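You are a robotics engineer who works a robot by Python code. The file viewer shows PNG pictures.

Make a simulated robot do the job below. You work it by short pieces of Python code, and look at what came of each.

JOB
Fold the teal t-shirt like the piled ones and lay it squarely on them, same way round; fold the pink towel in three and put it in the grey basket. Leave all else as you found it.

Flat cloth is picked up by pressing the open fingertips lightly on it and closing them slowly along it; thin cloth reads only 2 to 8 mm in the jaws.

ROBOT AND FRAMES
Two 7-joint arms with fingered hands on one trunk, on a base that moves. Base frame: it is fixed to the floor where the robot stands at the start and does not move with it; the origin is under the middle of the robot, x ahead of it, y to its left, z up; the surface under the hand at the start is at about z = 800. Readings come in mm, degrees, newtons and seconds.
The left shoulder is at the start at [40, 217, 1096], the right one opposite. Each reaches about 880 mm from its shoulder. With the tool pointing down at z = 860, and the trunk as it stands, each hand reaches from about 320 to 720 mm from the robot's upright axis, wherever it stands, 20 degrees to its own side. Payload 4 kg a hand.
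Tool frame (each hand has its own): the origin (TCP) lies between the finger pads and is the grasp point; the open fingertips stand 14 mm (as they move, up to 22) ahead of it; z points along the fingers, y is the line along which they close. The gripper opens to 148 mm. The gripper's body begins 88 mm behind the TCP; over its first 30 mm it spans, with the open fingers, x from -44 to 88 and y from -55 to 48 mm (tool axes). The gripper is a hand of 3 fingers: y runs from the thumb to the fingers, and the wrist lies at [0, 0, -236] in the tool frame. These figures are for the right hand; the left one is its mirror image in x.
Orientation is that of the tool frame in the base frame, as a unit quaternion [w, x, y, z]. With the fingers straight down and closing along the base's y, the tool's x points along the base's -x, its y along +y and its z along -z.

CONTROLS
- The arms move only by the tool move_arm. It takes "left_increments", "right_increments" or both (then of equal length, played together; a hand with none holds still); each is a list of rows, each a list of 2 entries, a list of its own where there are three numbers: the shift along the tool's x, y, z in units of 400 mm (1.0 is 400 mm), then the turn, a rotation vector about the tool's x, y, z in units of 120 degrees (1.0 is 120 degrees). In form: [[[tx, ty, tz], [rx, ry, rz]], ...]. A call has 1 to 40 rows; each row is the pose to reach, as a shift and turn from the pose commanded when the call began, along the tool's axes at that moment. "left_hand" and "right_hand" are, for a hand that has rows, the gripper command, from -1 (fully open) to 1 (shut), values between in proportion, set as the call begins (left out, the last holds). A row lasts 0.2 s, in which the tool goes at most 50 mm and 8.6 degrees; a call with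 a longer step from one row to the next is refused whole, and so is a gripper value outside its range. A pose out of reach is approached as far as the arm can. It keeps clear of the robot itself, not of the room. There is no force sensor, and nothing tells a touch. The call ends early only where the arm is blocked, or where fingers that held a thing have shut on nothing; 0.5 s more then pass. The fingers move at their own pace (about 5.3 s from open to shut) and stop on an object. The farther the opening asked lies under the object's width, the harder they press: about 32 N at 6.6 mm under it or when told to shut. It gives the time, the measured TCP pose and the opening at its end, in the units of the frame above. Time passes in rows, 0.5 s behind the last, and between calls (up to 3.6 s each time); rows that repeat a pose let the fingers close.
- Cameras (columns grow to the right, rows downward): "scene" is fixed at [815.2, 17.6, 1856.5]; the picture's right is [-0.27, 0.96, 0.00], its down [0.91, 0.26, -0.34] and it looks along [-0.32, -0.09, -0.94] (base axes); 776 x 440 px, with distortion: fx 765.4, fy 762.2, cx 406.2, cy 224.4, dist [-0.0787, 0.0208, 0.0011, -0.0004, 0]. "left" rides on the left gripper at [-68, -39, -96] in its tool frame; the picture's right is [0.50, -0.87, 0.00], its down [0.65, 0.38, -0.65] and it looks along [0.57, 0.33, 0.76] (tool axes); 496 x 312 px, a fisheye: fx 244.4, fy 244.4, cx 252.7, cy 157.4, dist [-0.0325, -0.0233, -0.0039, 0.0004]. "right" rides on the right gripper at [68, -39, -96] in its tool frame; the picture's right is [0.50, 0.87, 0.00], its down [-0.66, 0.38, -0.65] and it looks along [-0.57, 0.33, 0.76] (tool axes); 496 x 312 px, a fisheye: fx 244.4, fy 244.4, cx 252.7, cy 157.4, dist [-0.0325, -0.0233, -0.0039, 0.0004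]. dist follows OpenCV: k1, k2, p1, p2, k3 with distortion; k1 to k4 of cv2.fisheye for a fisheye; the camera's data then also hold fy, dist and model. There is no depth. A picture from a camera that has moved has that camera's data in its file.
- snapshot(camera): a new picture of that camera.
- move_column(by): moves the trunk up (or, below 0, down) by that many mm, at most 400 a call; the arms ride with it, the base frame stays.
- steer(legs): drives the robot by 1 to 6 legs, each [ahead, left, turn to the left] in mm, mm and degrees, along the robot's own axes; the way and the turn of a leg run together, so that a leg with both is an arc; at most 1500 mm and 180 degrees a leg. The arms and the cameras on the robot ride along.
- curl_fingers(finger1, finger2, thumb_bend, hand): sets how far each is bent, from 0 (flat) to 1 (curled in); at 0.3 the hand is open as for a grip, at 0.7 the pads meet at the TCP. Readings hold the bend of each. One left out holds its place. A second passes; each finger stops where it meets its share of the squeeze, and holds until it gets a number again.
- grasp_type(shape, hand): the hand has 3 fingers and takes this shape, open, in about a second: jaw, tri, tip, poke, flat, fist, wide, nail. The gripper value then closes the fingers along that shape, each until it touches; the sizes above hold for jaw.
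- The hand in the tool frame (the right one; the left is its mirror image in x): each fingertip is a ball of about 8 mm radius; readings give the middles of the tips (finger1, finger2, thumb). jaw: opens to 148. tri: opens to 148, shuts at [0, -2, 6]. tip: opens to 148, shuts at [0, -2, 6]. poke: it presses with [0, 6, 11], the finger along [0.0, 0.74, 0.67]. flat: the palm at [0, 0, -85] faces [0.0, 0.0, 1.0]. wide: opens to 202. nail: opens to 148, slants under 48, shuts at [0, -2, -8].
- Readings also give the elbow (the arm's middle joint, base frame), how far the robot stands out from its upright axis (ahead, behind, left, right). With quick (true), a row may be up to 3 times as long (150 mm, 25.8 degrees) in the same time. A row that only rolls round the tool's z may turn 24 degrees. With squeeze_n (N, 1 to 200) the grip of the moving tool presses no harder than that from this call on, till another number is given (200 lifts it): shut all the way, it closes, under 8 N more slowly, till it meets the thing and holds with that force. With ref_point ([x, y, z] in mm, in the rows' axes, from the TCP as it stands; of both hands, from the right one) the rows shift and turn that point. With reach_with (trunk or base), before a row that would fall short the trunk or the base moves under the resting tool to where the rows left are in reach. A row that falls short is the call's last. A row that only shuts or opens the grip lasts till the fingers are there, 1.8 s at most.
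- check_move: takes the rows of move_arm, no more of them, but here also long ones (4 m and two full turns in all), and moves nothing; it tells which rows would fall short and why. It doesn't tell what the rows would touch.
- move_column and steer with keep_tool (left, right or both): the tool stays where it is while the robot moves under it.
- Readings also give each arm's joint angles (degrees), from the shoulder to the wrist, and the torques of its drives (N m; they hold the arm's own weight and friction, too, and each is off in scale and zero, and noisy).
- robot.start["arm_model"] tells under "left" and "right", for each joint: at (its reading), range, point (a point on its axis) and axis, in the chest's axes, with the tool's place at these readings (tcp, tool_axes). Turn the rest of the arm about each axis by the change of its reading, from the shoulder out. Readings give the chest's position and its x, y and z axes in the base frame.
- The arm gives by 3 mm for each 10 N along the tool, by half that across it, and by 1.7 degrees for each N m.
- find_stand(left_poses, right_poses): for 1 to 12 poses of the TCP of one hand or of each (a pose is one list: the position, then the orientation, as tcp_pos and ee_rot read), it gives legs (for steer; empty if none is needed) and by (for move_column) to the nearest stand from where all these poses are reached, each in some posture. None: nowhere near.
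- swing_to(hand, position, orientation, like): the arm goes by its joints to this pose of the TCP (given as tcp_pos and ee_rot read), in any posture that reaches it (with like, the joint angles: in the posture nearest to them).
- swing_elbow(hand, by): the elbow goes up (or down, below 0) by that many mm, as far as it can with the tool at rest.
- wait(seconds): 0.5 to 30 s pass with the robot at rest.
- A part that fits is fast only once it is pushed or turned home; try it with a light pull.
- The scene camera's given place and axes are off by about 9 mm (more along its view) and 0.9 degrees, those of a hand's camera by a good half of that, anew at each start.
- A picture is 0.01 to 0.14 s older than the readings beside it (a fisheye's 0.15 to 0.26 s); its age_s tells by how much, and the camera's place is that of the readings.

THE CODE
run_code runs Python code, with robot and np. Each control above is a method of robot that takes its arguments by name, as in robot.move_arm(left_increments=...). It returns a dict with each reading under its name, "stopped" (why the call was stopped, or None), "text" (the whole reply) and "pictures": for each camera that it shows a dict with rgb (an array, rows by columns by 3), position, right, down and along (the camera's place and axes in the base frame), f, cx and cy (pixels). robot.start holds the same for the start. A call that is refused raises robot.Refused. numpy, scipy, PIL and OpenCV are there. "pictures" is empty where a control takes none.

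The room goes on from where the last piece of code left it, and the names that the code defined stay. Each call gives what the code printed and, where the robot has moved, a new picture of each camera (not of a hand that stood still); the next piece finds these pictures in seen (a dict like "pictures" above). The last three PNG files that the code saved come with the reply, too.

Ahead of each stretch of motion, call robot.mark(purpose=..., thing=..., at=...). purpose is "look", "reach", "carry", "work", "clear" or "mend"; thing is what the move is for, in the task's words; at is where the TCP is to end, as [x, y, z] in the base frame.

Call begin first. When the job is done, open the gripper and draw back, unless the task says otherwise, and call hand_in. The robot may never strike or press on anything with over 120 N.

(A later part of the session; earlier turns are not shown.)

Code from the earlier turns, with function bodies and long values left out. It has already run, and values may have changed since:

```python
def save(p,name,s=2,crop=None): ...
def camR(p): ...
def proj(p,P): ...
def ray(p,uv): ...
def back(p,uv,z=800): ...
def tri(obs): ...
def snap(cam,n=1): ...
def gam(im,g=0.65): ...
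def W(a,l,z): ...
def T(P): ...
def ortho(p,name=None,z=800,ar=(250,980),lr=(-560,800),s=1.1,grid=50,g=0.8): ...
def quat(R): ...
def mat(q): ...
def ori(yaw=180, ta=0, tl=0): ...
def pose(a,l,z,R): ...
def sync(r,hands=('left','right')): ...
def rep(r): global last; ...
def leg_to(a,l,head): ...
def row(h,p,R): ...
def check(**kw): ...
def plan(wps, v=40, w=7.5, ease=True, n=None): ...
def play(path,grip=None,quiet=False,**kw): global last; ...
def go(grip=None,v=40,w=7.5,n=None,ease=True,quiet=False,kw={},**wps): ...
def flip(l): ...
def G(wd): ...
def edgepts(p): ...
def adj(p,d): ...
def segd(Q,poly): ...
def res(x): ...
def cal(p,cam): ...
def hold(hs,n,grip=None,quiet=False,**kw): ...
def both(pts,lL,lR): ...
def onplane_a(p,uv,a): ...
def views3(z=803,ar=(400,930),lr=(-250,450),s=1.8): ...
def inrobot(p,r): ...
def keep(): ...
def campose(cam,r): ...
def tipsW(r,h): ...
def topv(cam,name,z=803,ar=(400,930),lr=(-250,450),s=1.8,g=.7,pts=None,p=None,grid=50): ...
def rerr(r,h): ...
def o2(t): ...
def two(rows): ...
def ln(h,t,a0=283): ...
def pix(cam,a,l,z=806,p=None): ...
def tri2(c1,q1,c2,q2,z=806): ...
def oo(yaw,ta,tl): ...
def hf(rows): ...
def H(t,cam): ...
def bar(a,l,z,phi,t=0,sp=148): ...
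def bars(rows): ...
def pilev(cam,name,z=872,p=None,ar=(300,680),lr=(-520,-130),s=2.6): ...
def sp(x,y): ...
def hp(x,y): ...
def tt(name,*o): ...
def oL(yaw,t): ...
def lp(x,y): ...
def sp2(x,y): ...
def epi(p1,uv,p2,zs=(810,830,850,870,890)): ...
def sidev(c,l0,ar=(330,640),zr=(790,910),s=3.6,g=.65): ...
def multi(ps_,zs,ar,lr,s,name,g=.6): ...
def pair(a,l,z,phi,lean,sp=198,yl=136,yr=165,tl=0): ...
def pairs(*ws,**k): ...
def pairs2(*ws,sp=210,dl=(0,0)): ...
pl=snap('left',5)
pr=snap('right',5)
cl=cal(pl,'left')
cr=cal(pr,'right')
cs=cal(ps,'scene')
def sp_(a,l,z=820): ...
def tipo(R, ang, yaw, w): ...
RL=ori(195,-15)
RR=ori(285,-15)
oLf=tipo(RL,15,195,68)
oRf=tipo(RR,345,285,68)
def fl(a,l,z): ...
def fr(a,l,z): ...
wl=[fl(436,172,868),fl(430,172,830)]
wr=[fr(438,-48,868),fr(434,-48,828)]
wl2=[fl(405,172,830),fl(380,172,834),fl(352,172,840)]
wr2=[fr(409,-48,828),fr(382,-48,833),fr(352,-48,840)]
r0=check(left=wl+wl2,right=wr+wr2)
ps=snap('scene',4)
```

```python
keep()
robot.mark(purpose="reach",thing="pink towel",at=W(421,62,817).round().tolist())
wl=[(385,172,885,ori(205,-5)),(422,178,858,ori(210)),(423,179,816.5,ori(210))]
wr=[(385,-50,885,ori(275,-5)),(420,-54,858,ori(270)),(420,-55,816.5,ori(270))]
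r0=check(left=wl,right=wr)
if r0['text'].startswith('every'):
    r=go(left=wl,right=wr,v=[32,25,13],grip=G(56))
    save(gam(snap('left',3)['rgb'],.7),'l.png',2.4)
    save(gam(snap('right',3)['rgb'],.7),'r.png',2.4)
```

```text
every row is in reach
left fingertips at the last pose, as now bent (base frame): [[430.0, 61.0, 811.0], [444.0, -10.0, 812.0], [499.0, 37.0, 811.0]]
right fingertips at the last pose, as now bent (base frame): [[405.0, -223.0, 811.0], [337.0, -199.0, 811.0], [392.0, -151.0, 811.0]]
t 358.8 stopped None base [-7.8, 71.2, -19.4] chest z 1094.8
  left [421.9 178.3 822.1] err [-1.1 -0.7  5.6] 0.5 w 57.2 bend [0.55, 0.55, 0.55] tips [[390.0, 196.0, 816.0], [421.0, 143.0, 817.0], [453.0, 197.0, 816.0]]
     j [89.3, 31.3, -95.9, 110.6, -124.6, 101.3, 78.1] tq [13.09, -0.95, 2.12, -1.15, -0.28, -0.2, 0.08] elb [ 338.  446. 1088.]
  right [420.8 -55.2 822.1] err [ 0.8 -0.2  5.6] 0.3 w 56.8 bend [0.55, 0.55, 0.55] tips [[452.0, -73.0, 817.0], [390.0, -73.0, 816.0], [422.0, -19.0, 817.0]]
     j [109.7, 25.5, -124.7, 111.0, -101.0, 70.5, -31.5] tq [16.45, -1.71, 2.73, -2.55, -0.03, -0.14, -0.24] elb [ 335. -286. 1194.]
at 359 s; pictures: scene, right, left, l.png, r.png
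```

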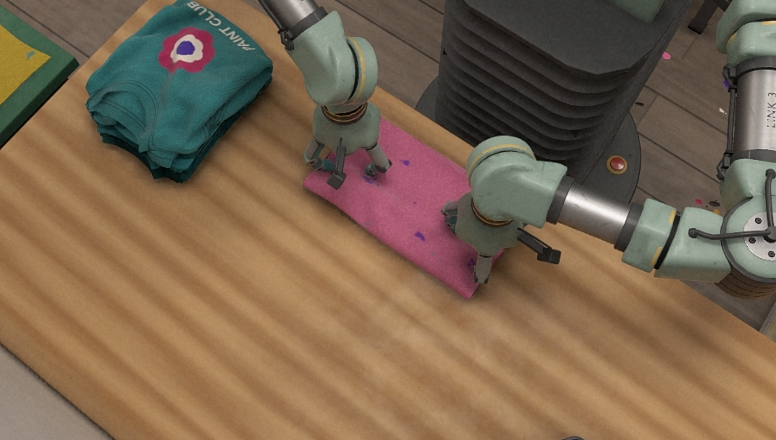

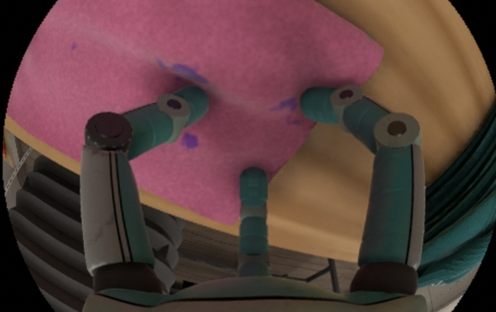

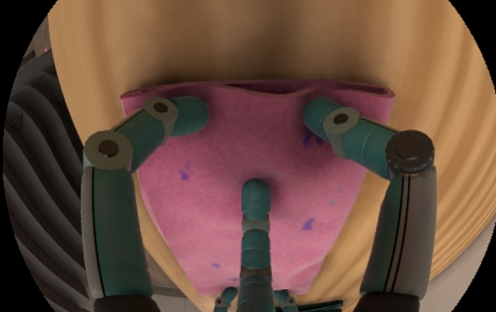

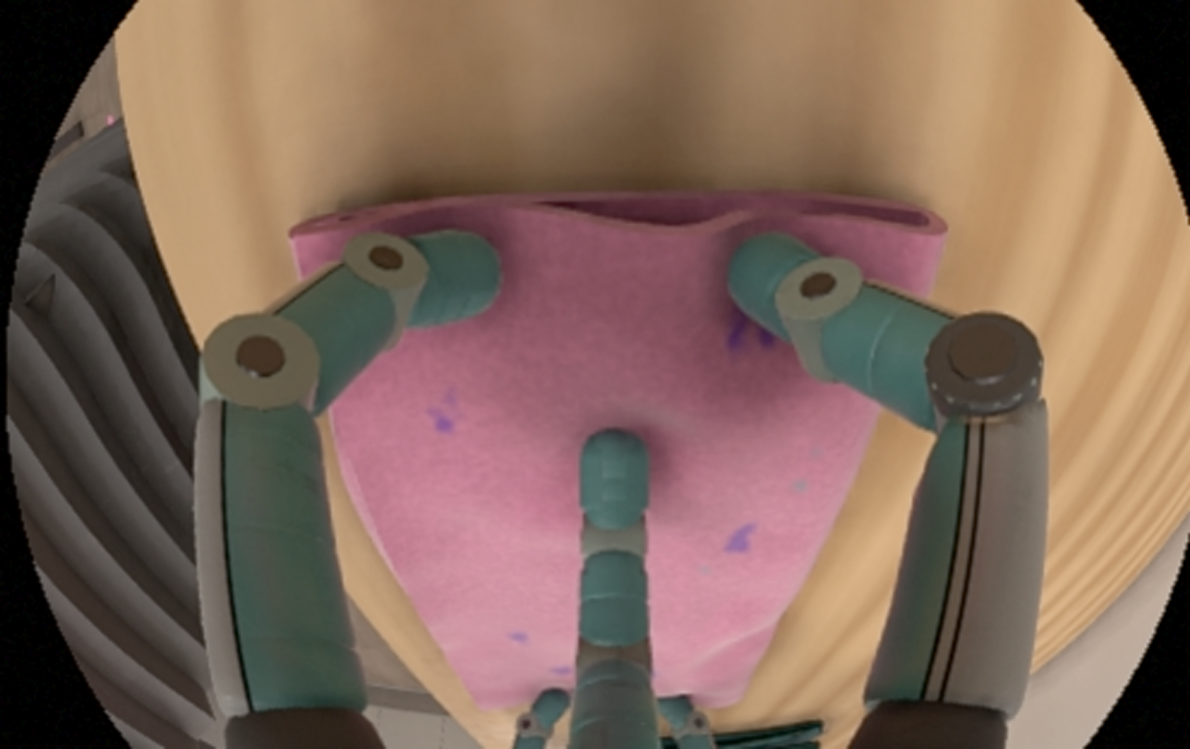

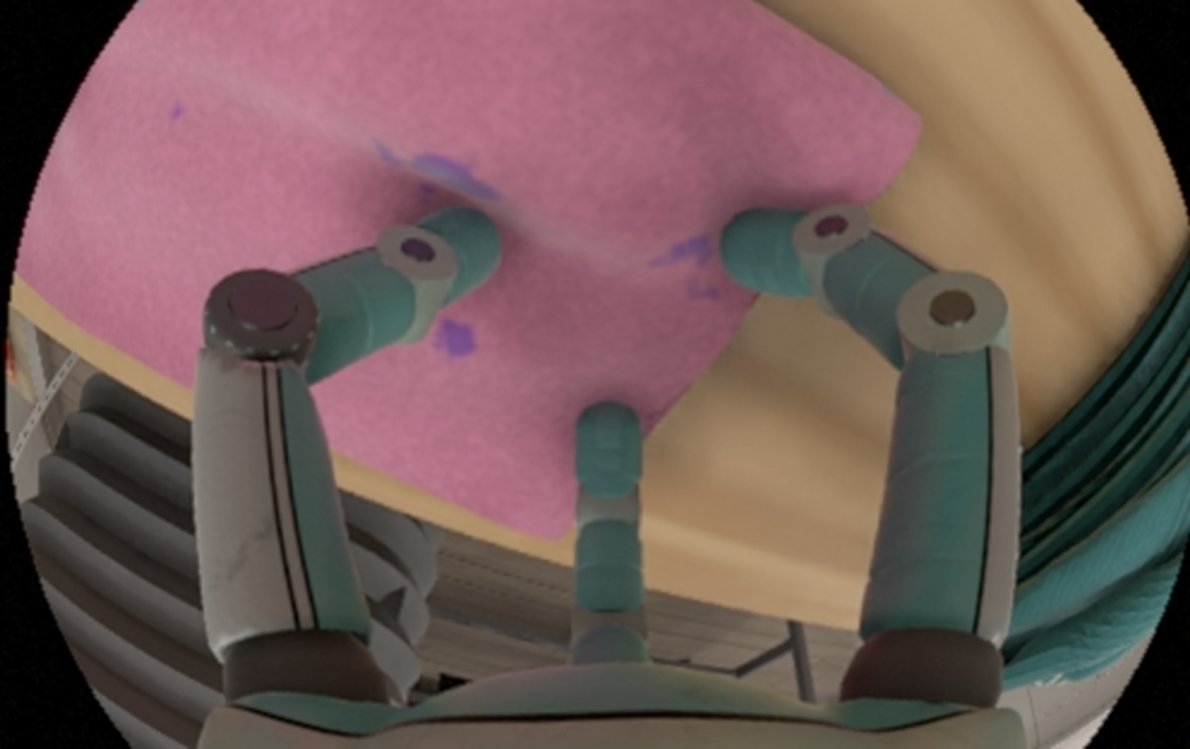

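```python
r=go(left=[(423,161,818.5,ori(210))],right=[(420,-37,818.5,ori(270))],n=8,ease=False,grip=1)
hold(['left','right'],2,quiet=True)
robot.mark(purpose="carry",thing="pink towel",at=W(750,522,850).round().tolist())
r=go(left=[(423,161,875,ori(210))],right=[(420,-37,875,ori(270))],v=14)
ps=snap('scene',4)
save(gam(ps['rgb'],.8),'s.png',4.5,crop=(280,80,560,320))
save(gam(snap('left',3)['rgb'],.7),'l.png',2.4)
save(gam(snap('right',3)['rgb'],.7),'r.png',2.4)
```

```text
t 361.0 stopped None base [-7.8, 71.2, -19.4] chest z 1094.5
  left [421.9 161.5 822.7] err [-1.1  0.5  4.2] 0.3 w 27.9 bend [0.64, 0.59, 0.64] tips [[406.0, 171.0, 817.0], [422.0, 132.0, 817.0], [438.0, 170.0, 817.0]]
     j [89.3, 28.6, -95.6, 109.6, -124.8, 101.9, 79.5] tq [14.62, -1.48, 4.2, -0.68, -0.29, -0.46, 0.17] elb [ 345.  430. 1088.]
  right [421.1 -38.4 822.7] err [ 1.1 -1.4  4.2] 0.7 w 29.6 bend [0.63, 0.57, 0.65] tips [[438.0, -50.0, 818.0], [394.0, -56.0, 818.0], [421.0, -24.0, 817.0]]
     j [109.4, 23.0, -123.8, 110.3, -101.2, 70.9, -29.6] tq [18.83, -1.05, 3.83, -1.51, 0.33, -0.17, -0.16] elb [ 342. -271. 1194.]
t 364.0 stopped None base [-7.8, 71.2, -19.4] chest z 1094.5
  left [421.9 160.7 875.2] err [-1.1 -0.3  0.2] 0.3 w 22.2 bend [0.69, 0.66, 0.66] tips [[410.0, 166.0, 872.0], [421.0, 142.0, 875.0], [431.0, 166.0, 872.0]]
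     j [95.0, 28.7, -93.2, 110.1, -120.3, 106.2, 77.4] tq [19.03, 0.4, 6.06, -1.54, -0.2, 0.2, 0.12] elb [ 344.  431. 1123.]
  right [420.6 -36.9 874.8] err [ 0.6  0.1 -0.2] 0.3 w 21.2 bend [0.67, 0.69, 0.68] tips [[432.0, -49.0, 872.0], [408.0, -45.0, 876.0], [421.0, -29.0, 872.0]]
     j [115.0, 24.1, -120.9, 110.8, -95.9, 75.7, -34.2] tq [24.97, 1.18, 5.62, -3.65, -0.11, 0.37, -0.13] elb [ 328. -277. 1226.]
at 364 s; pictures: scene, right, left, s.png, l.png, r.png
```

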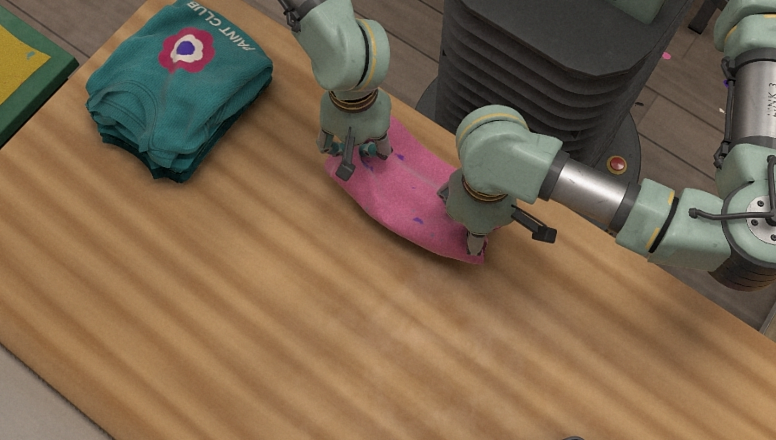

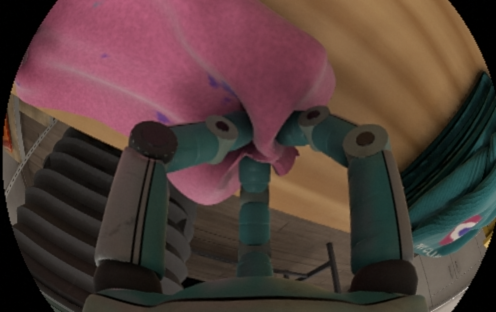

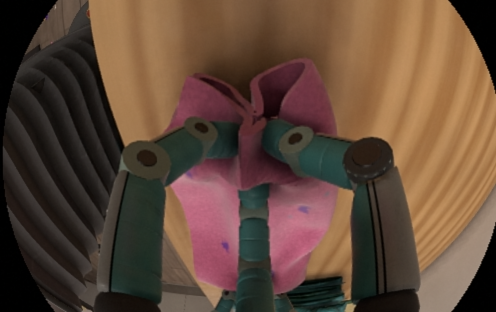

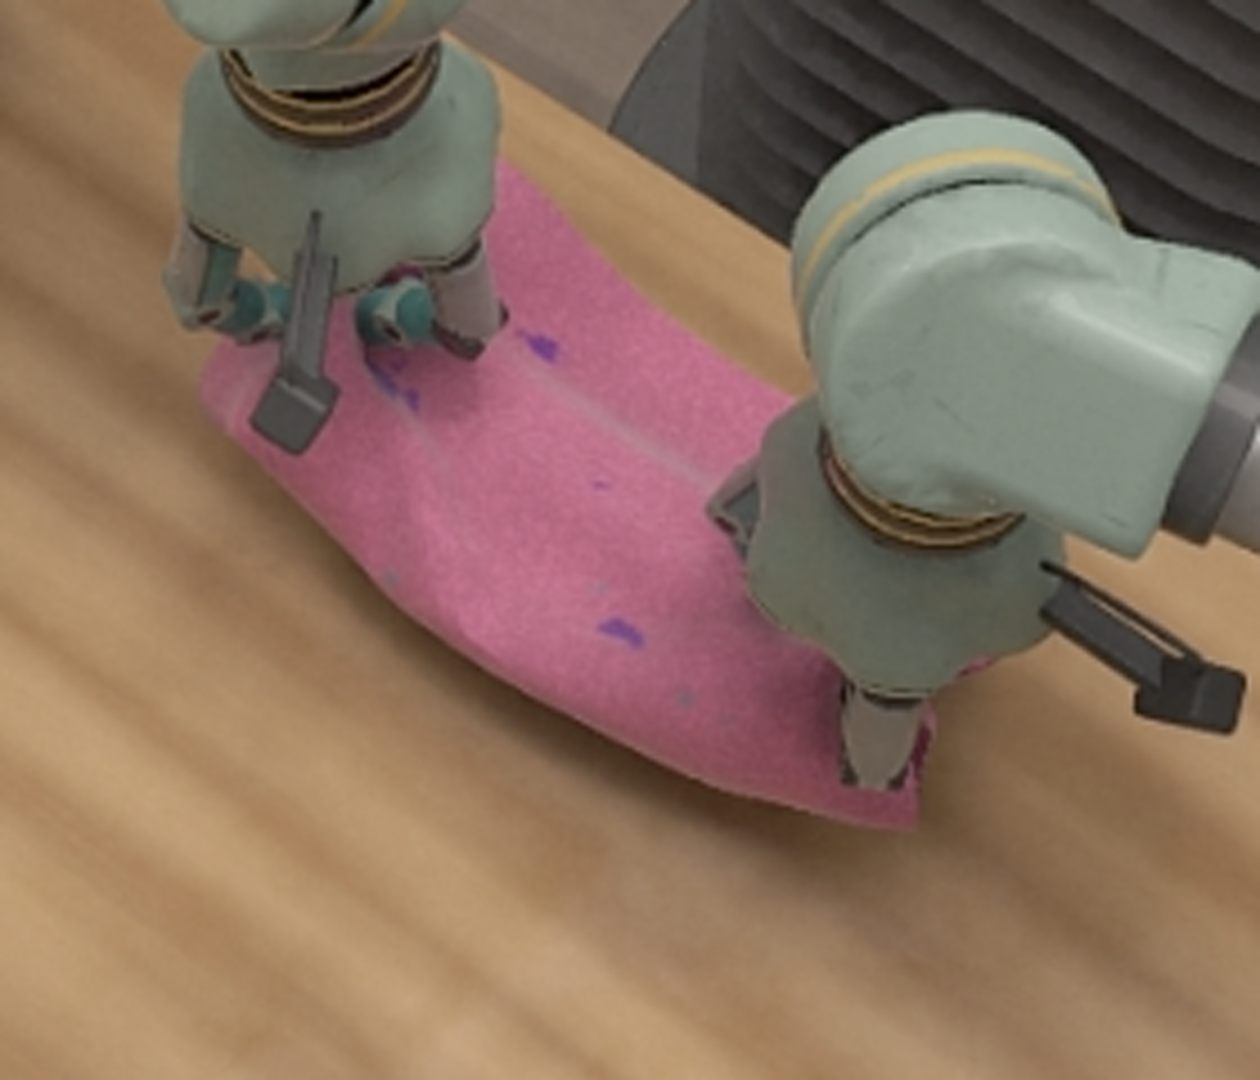

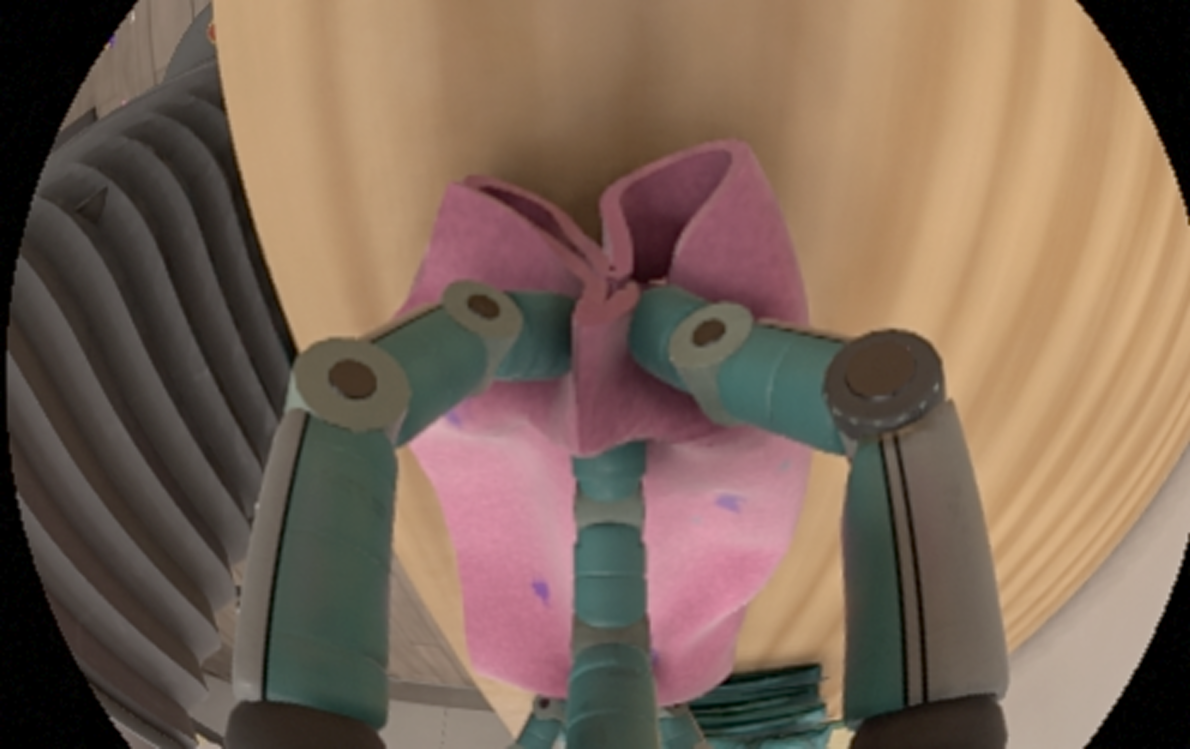

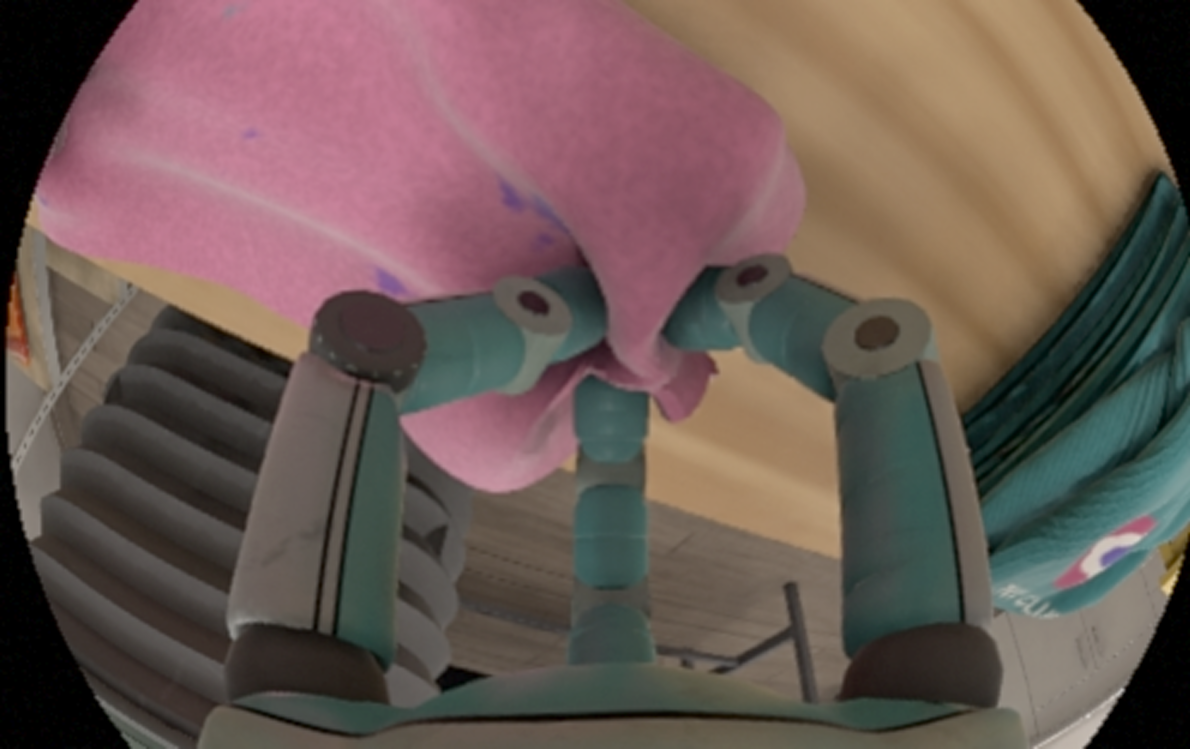

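```python
keep()
def ham(*ws,sp=198):
    out=dict(left=[],right=[])
    for a,l,z,phi,k in ws:
        d=np.array([np.cos(np.radians(phi)),np.sin(np.radians(phi))])*sp/2
        out['left'].append((a+d[0],l+d[1],z,ori(120+phi,29*k,-7*k)))
        out['right'].append((a-d[0],l-d[1],z,ori(180+phi,8*k,17*k)))
    return out
ws=[(450,80,912,78,.05),(500,125,930,58,.25),(570,185,935,32,.6),(646,247,935,0,1)]
r0=check(**ham(*ws,(646,247,845,0,1)))
```

```text
every row is in reach
left fingertips at the last pose, as now bent (base frame): [[793.0, -3.0, 844.0], [770.0, -7.0, 836.0], [786.0, -24.0, 847.0]]
right fingertips at the last pose, as now bent (base frame): [[584.0, 47.0, 838.0], [594.0, 67.0, 848.0], [606.0, 50.0, 844.0]]
at 364 s; pictures: scene
```

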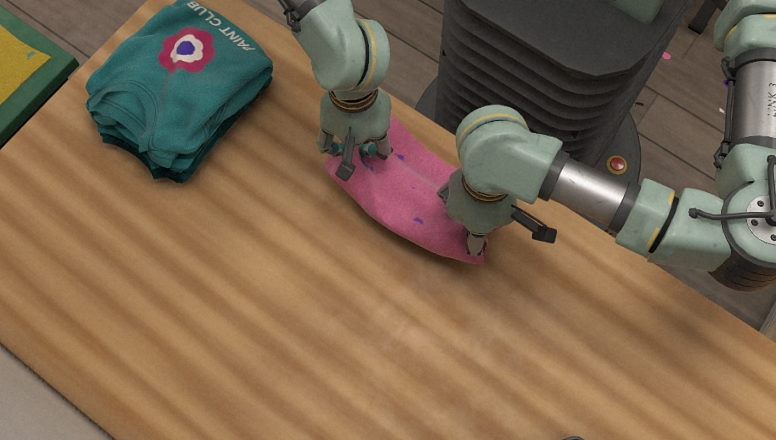

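```python
robot.mark(purpose="carry",thing="pink towel",at=W(748,522,850).round().tolist())
r=go(**ham(*ws,sp=194),v=30,w=7)
print(r['stands out'])
ps=snap('scene',4)
topv('scene','s.png',z=900,ar=(400,850),lr=(50,500),s=2.4,p=ps,g=.8)
save(gam(snap('left',3)['rgb'],.7),'l.png',2.4)
save(gam(snap('right',3)['rgb'],.7),'r.png',2.4)
```

```text
t 367.6 stopped None base [-7.8, 71.2, -19.4] chest z 1093.2
  left [742.6 247.8 935.2] err [-0.4  0.8  0.2] 0.2 w 18.6 bend [0.72, 0.66, 0.67] tips [[739.0, 258.0, 931.0], [725.0, 238.0, 926.0], [749.0, 239.0, 935.0]]
     j [97.2, 19.6, -97.0, 47.6, -110.6, 73.1, -50.6] tq [24.15, -1.2, 4.82, -1.64, -0.85, -0.94, 0.09] elb [ 362.  376. 1135.]
  right [551.  247.5 935.1] err [2.  0.5 0.1] 0.5 w 16.2 bend [0.67, 0.71, 0.69] tips [[546.0, 235.0, 926.0], [541.0, 254.0, 936.0], [560.0, 248.0, 932.0]]
     j [106.1, -11.7, -108.2, 53.0, -84.7, 75.7, 39.3] tq [27.58, 1.19, 6.45, -3.26, 0.79, 0.13, -0.16] elb [ 350.  -50. 1183.]
[810.0, 280.0, 380.0, 280.0]
at 368 s; pictures: scene, right, left, s.png, l.png, r.png
```

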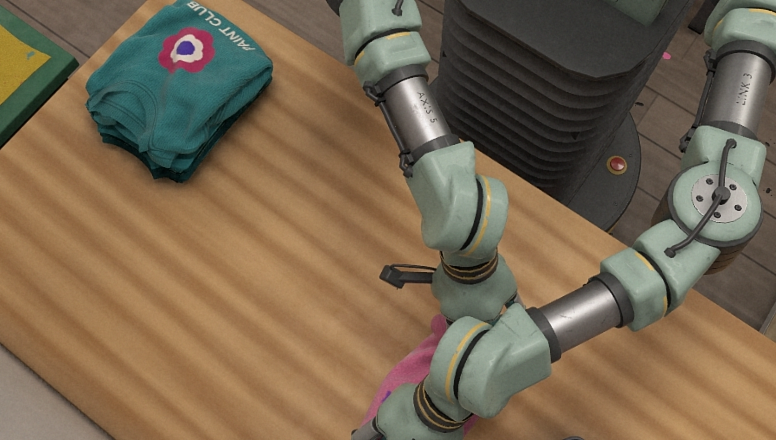

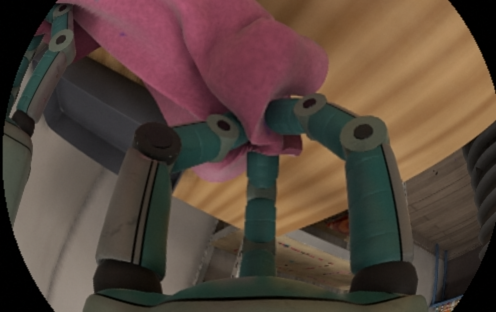

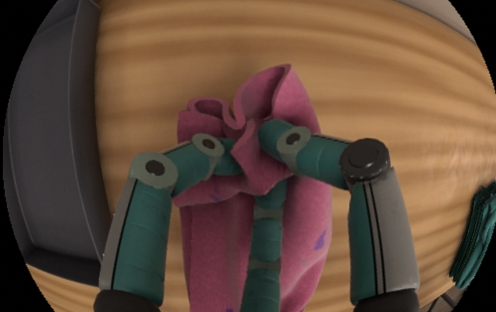

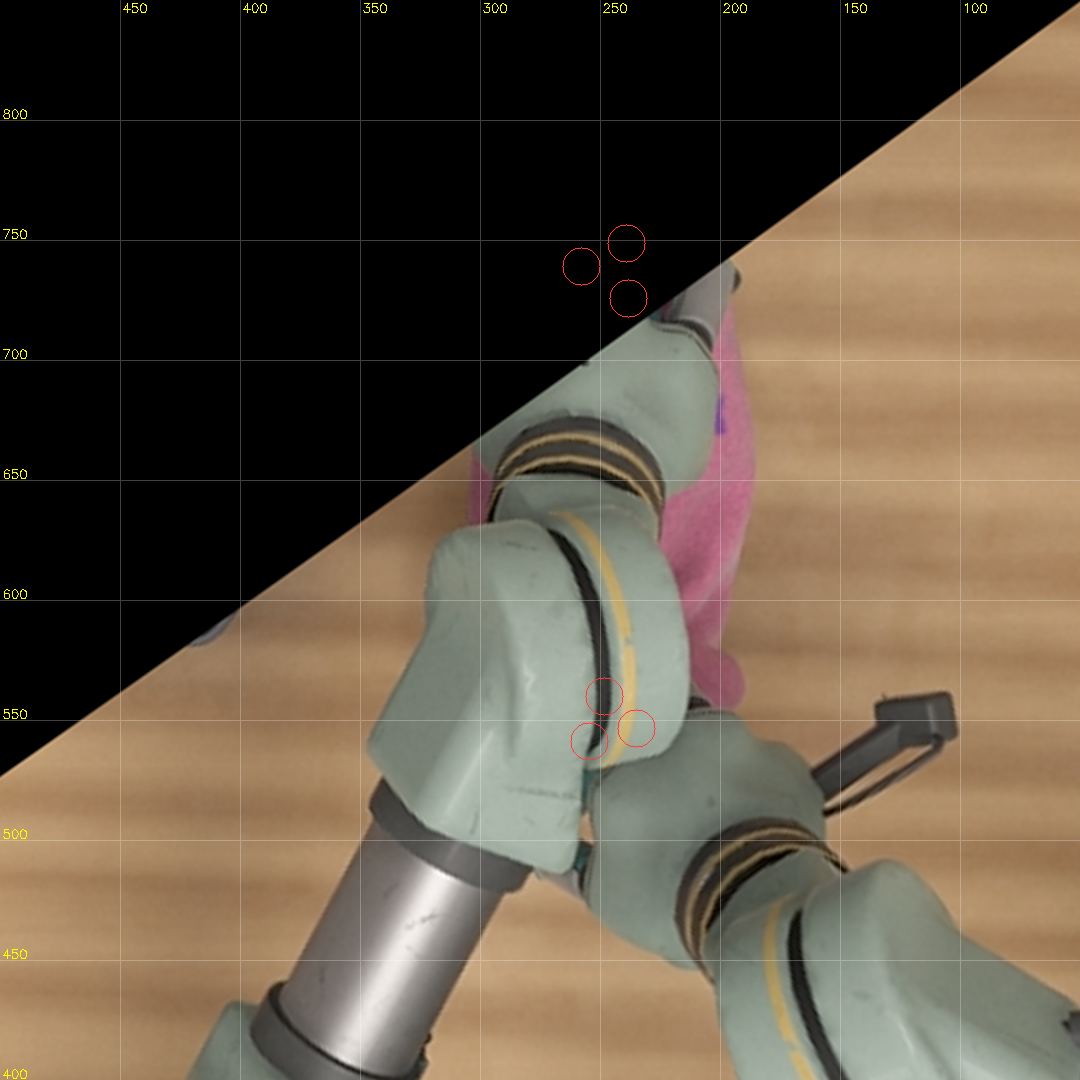

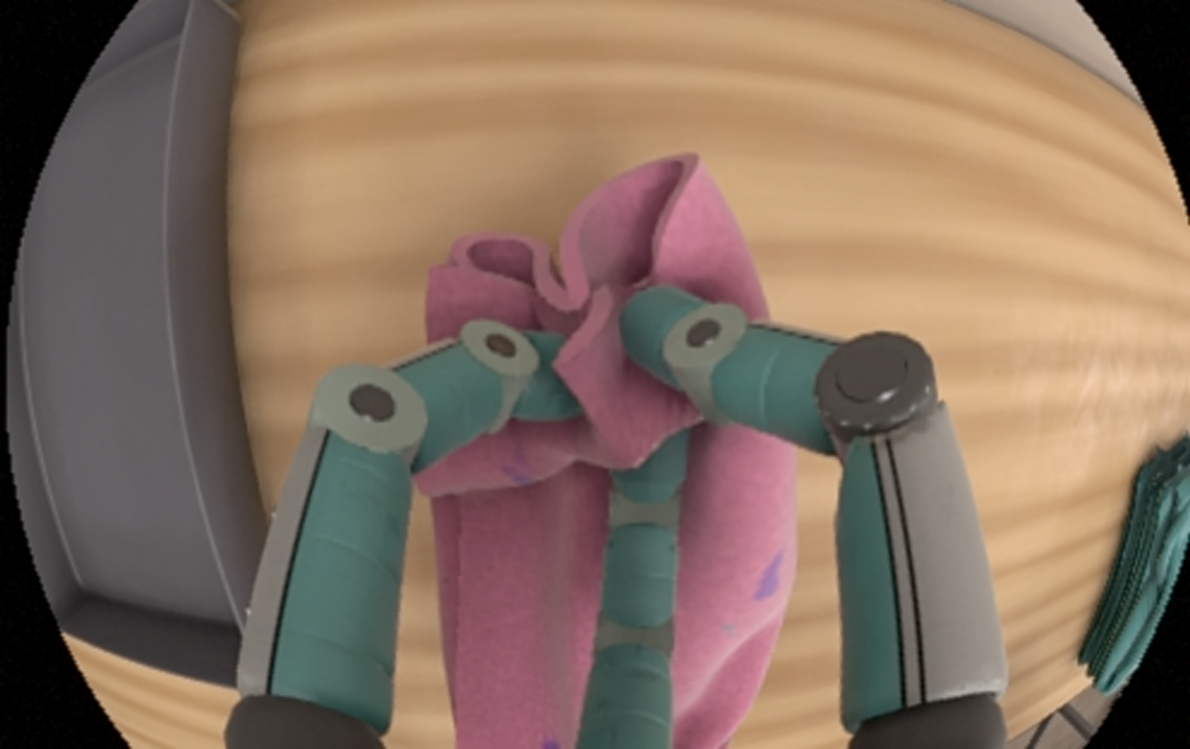

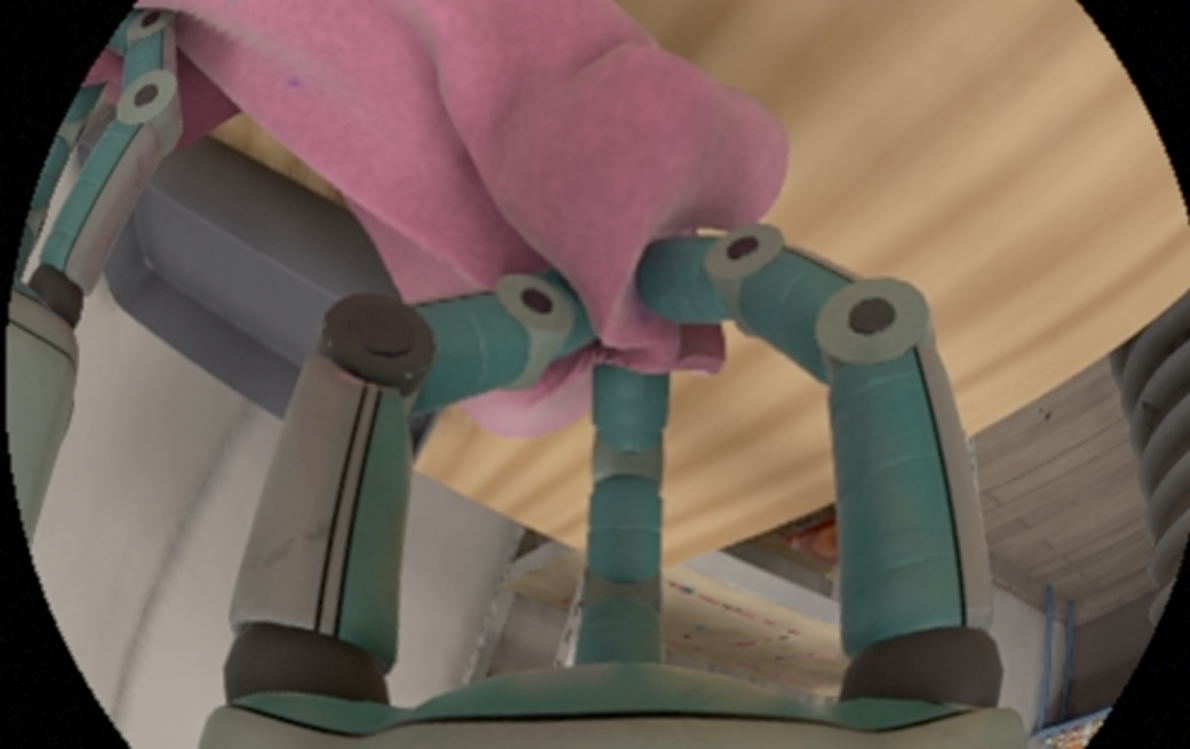

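```python
keep()
go(**ham((646,247,943,0,1),sp=186),v=10,quiet=True)
r=robot.steer(legs=[leg_to(66,338,-19.3)]); sync(r); rep(r); print(T(np.r_[r['robot x, y, heading'][:2],0]))
pl=snap('left',3); pr=snap('right',3)
save(gam(pl['rgb'],.6),'l.png',2.4)
save(gam(pr['rgb'],.6),'r.png',2.4)
multi([('left',pl),('right',pr)],[850],(540,960),(370,690),2.0,'s.png',g=.55)
```

```text
t 372.5 stopped None base [174.4, 296.7, -19.3] chest z 1093.2
  left [833.1 520.6 945.1] err [0. 0. 0.] 0.0 w 18.5 bend [0.72, 0.67, 0.67] tips [[829.0, 530.0, 941.0], [818.0, 510.0, 936.0], [839.0, 512.0, 945.0]]
     j [98.3, 20.5, -97.2, 49.7, -110.6, 74.0, -50.0] tq [24.26, -1.59, 4.92, -1.93, -0.3, -0.6, 0.01] elb [ 455.  655. 1141.]
  right [648.4 519.8 943.9] err [0. 0. 0.] 0.0 w 16.0 bend [0.67, 0.71, 0.69] tips [[644.0, 507.0, 934.0], [638.0, 526.0, 945.0], [657.0, 521.0, 941.0]]
     j [106.7, -11.8, -108.0, 51.8, -84.1, 77.0, 37.6] tq [28.8, 2.62, 5.63, -5.23, 0.16, -0.13, -0.2] elb [ 446.  225. 1186.]
[ 66.53526564 337.66745242   0.        ]
at 373 s; pictures: scene, right, left, l.png, r.png, s.png
```

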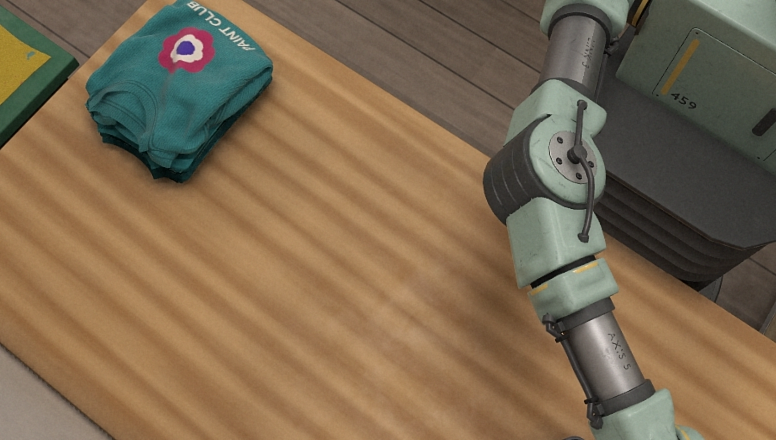

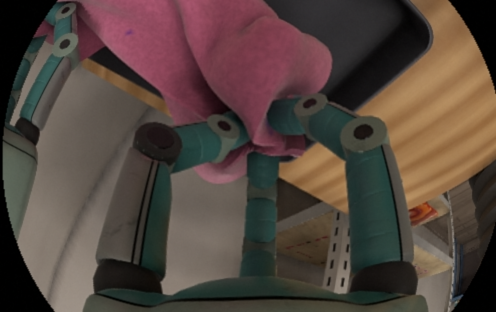

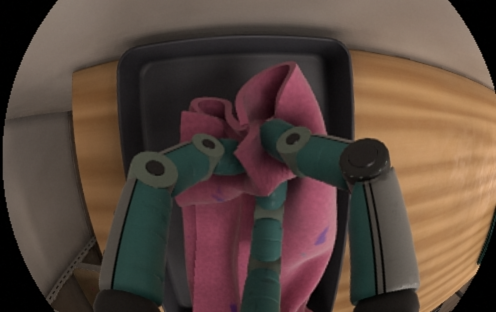

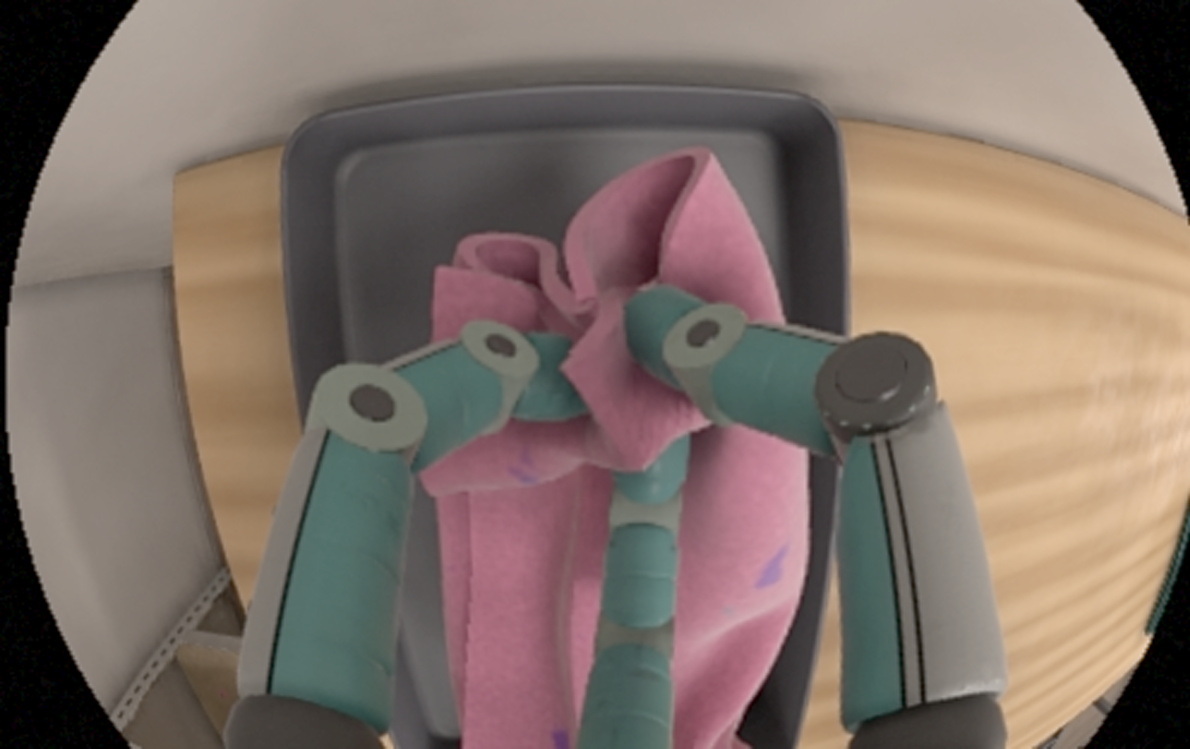

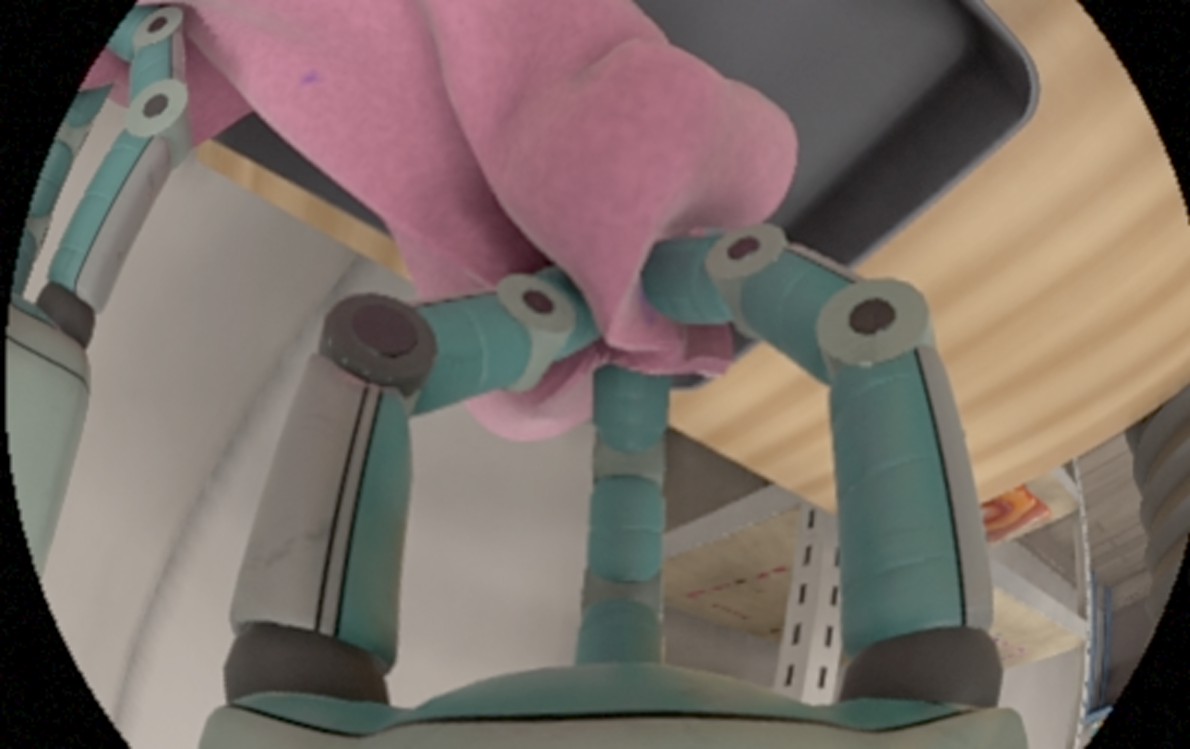

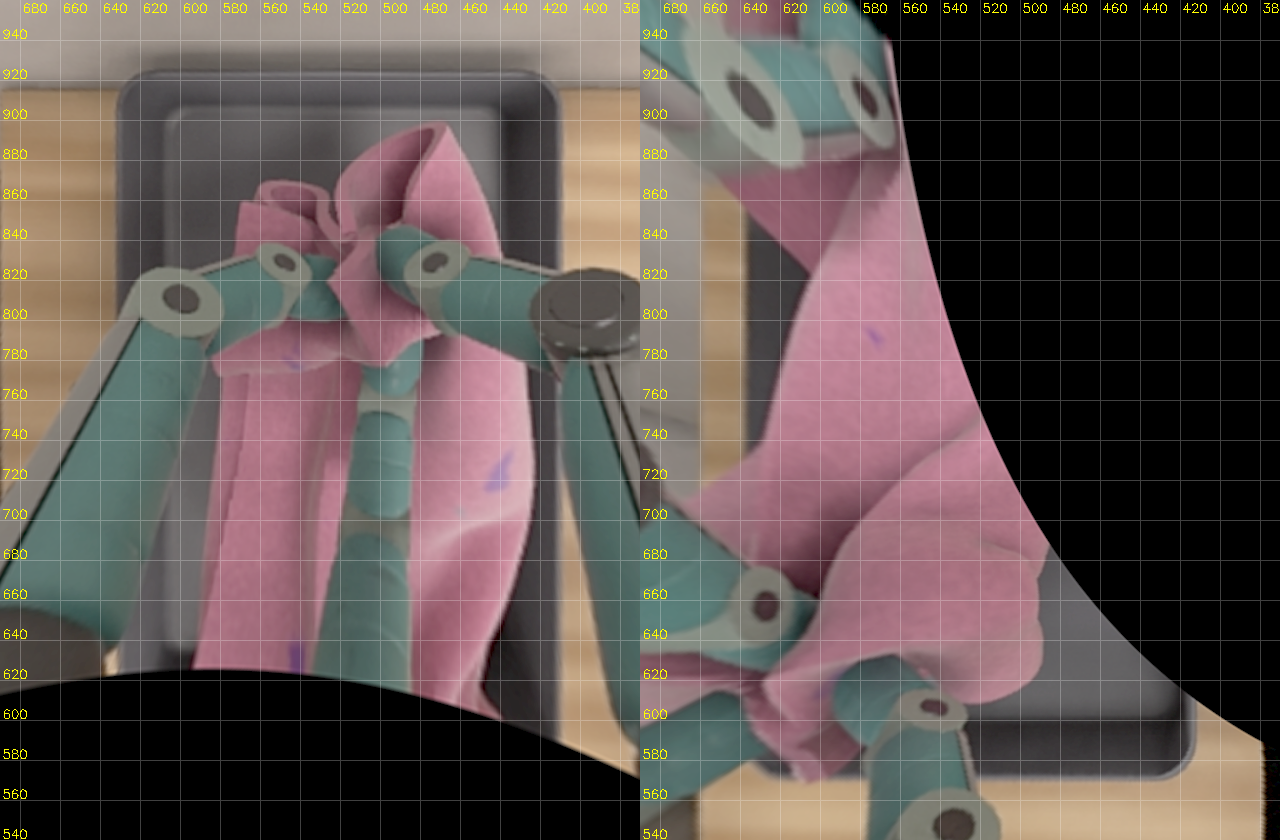

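```python
keep()
P=ham((746,524,900,0,1),(746,524,853,0,1),sp=187)
r0=check(**P)
if r0['text'].startswith('every'):
    robot.mark(purpose="carry",thing="pink towel",at=W(746,524,853).round().tolist())
    r=go(**P,v=[20,13])
    pl=snap('left',3); pr=snap('right',3)
    save(gam(pl['rgb'],.6),'l.png',2.4)
    save(gam(pr['rgb'],.6),'r.png',2.4)
    multi([('left',pl),('right',pr)],[808],(540,960),(370,690),2.0,'s.png',g=.55)
```

```text
every row is in reach
left fingertips at the last pose, as now bent (base frame): [[965.0, 228.0, 848.0], [948.0, 213.0, 844.0], [968.0, 207.0, 852.0]]
right fingertips at the last pose, as now bent (base frame): [[780.0, 269.0, 844.0], [782.0, 289.0, 854.0], [798.0, 278.0, 850.0]]
t 374.4 stopped None base [174.4, 296.6, -19.3] chest z 1093.3
  left [839.2 524.3 852.5] err [-0.3  0.3 -0.5] 0.2 w 18.5 bend [0.72, 0.67, 0.67] tips [[835.0, 534.0, 848.0], [824.0, 514.0, 843.0], [845.0, 515.0, 852.0]]
     j [89.3, 19.8, -96.6, 47.3, -111.8, 64.9, -47.6] tq [24.14, -1.43, 4.55, -1.2, -0.43, -0.52, 0.03] elb [ 460.  651. 1086.]
  right [653.  524.4 853.1] err [0.5 0.4 0.1] 0.2 w 16.0 bend [0.67, 0.71, 0.69] tips [[648.0, 511.0, 844.0], [643.0, 531.0, 854.0], [662.0, 525.0, 850.0]]
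     j [97.6, -13.0, -110.9, 50.9, -87.3, 69.0, 40.8] tq [28.08, 0.76, 5.48, -4.34, 0.24, -0.14, -0.25] elb [ 454.  231. 1130.]
at 374 s; pictures: scene, right, left, l.png, r.png, s.png
```

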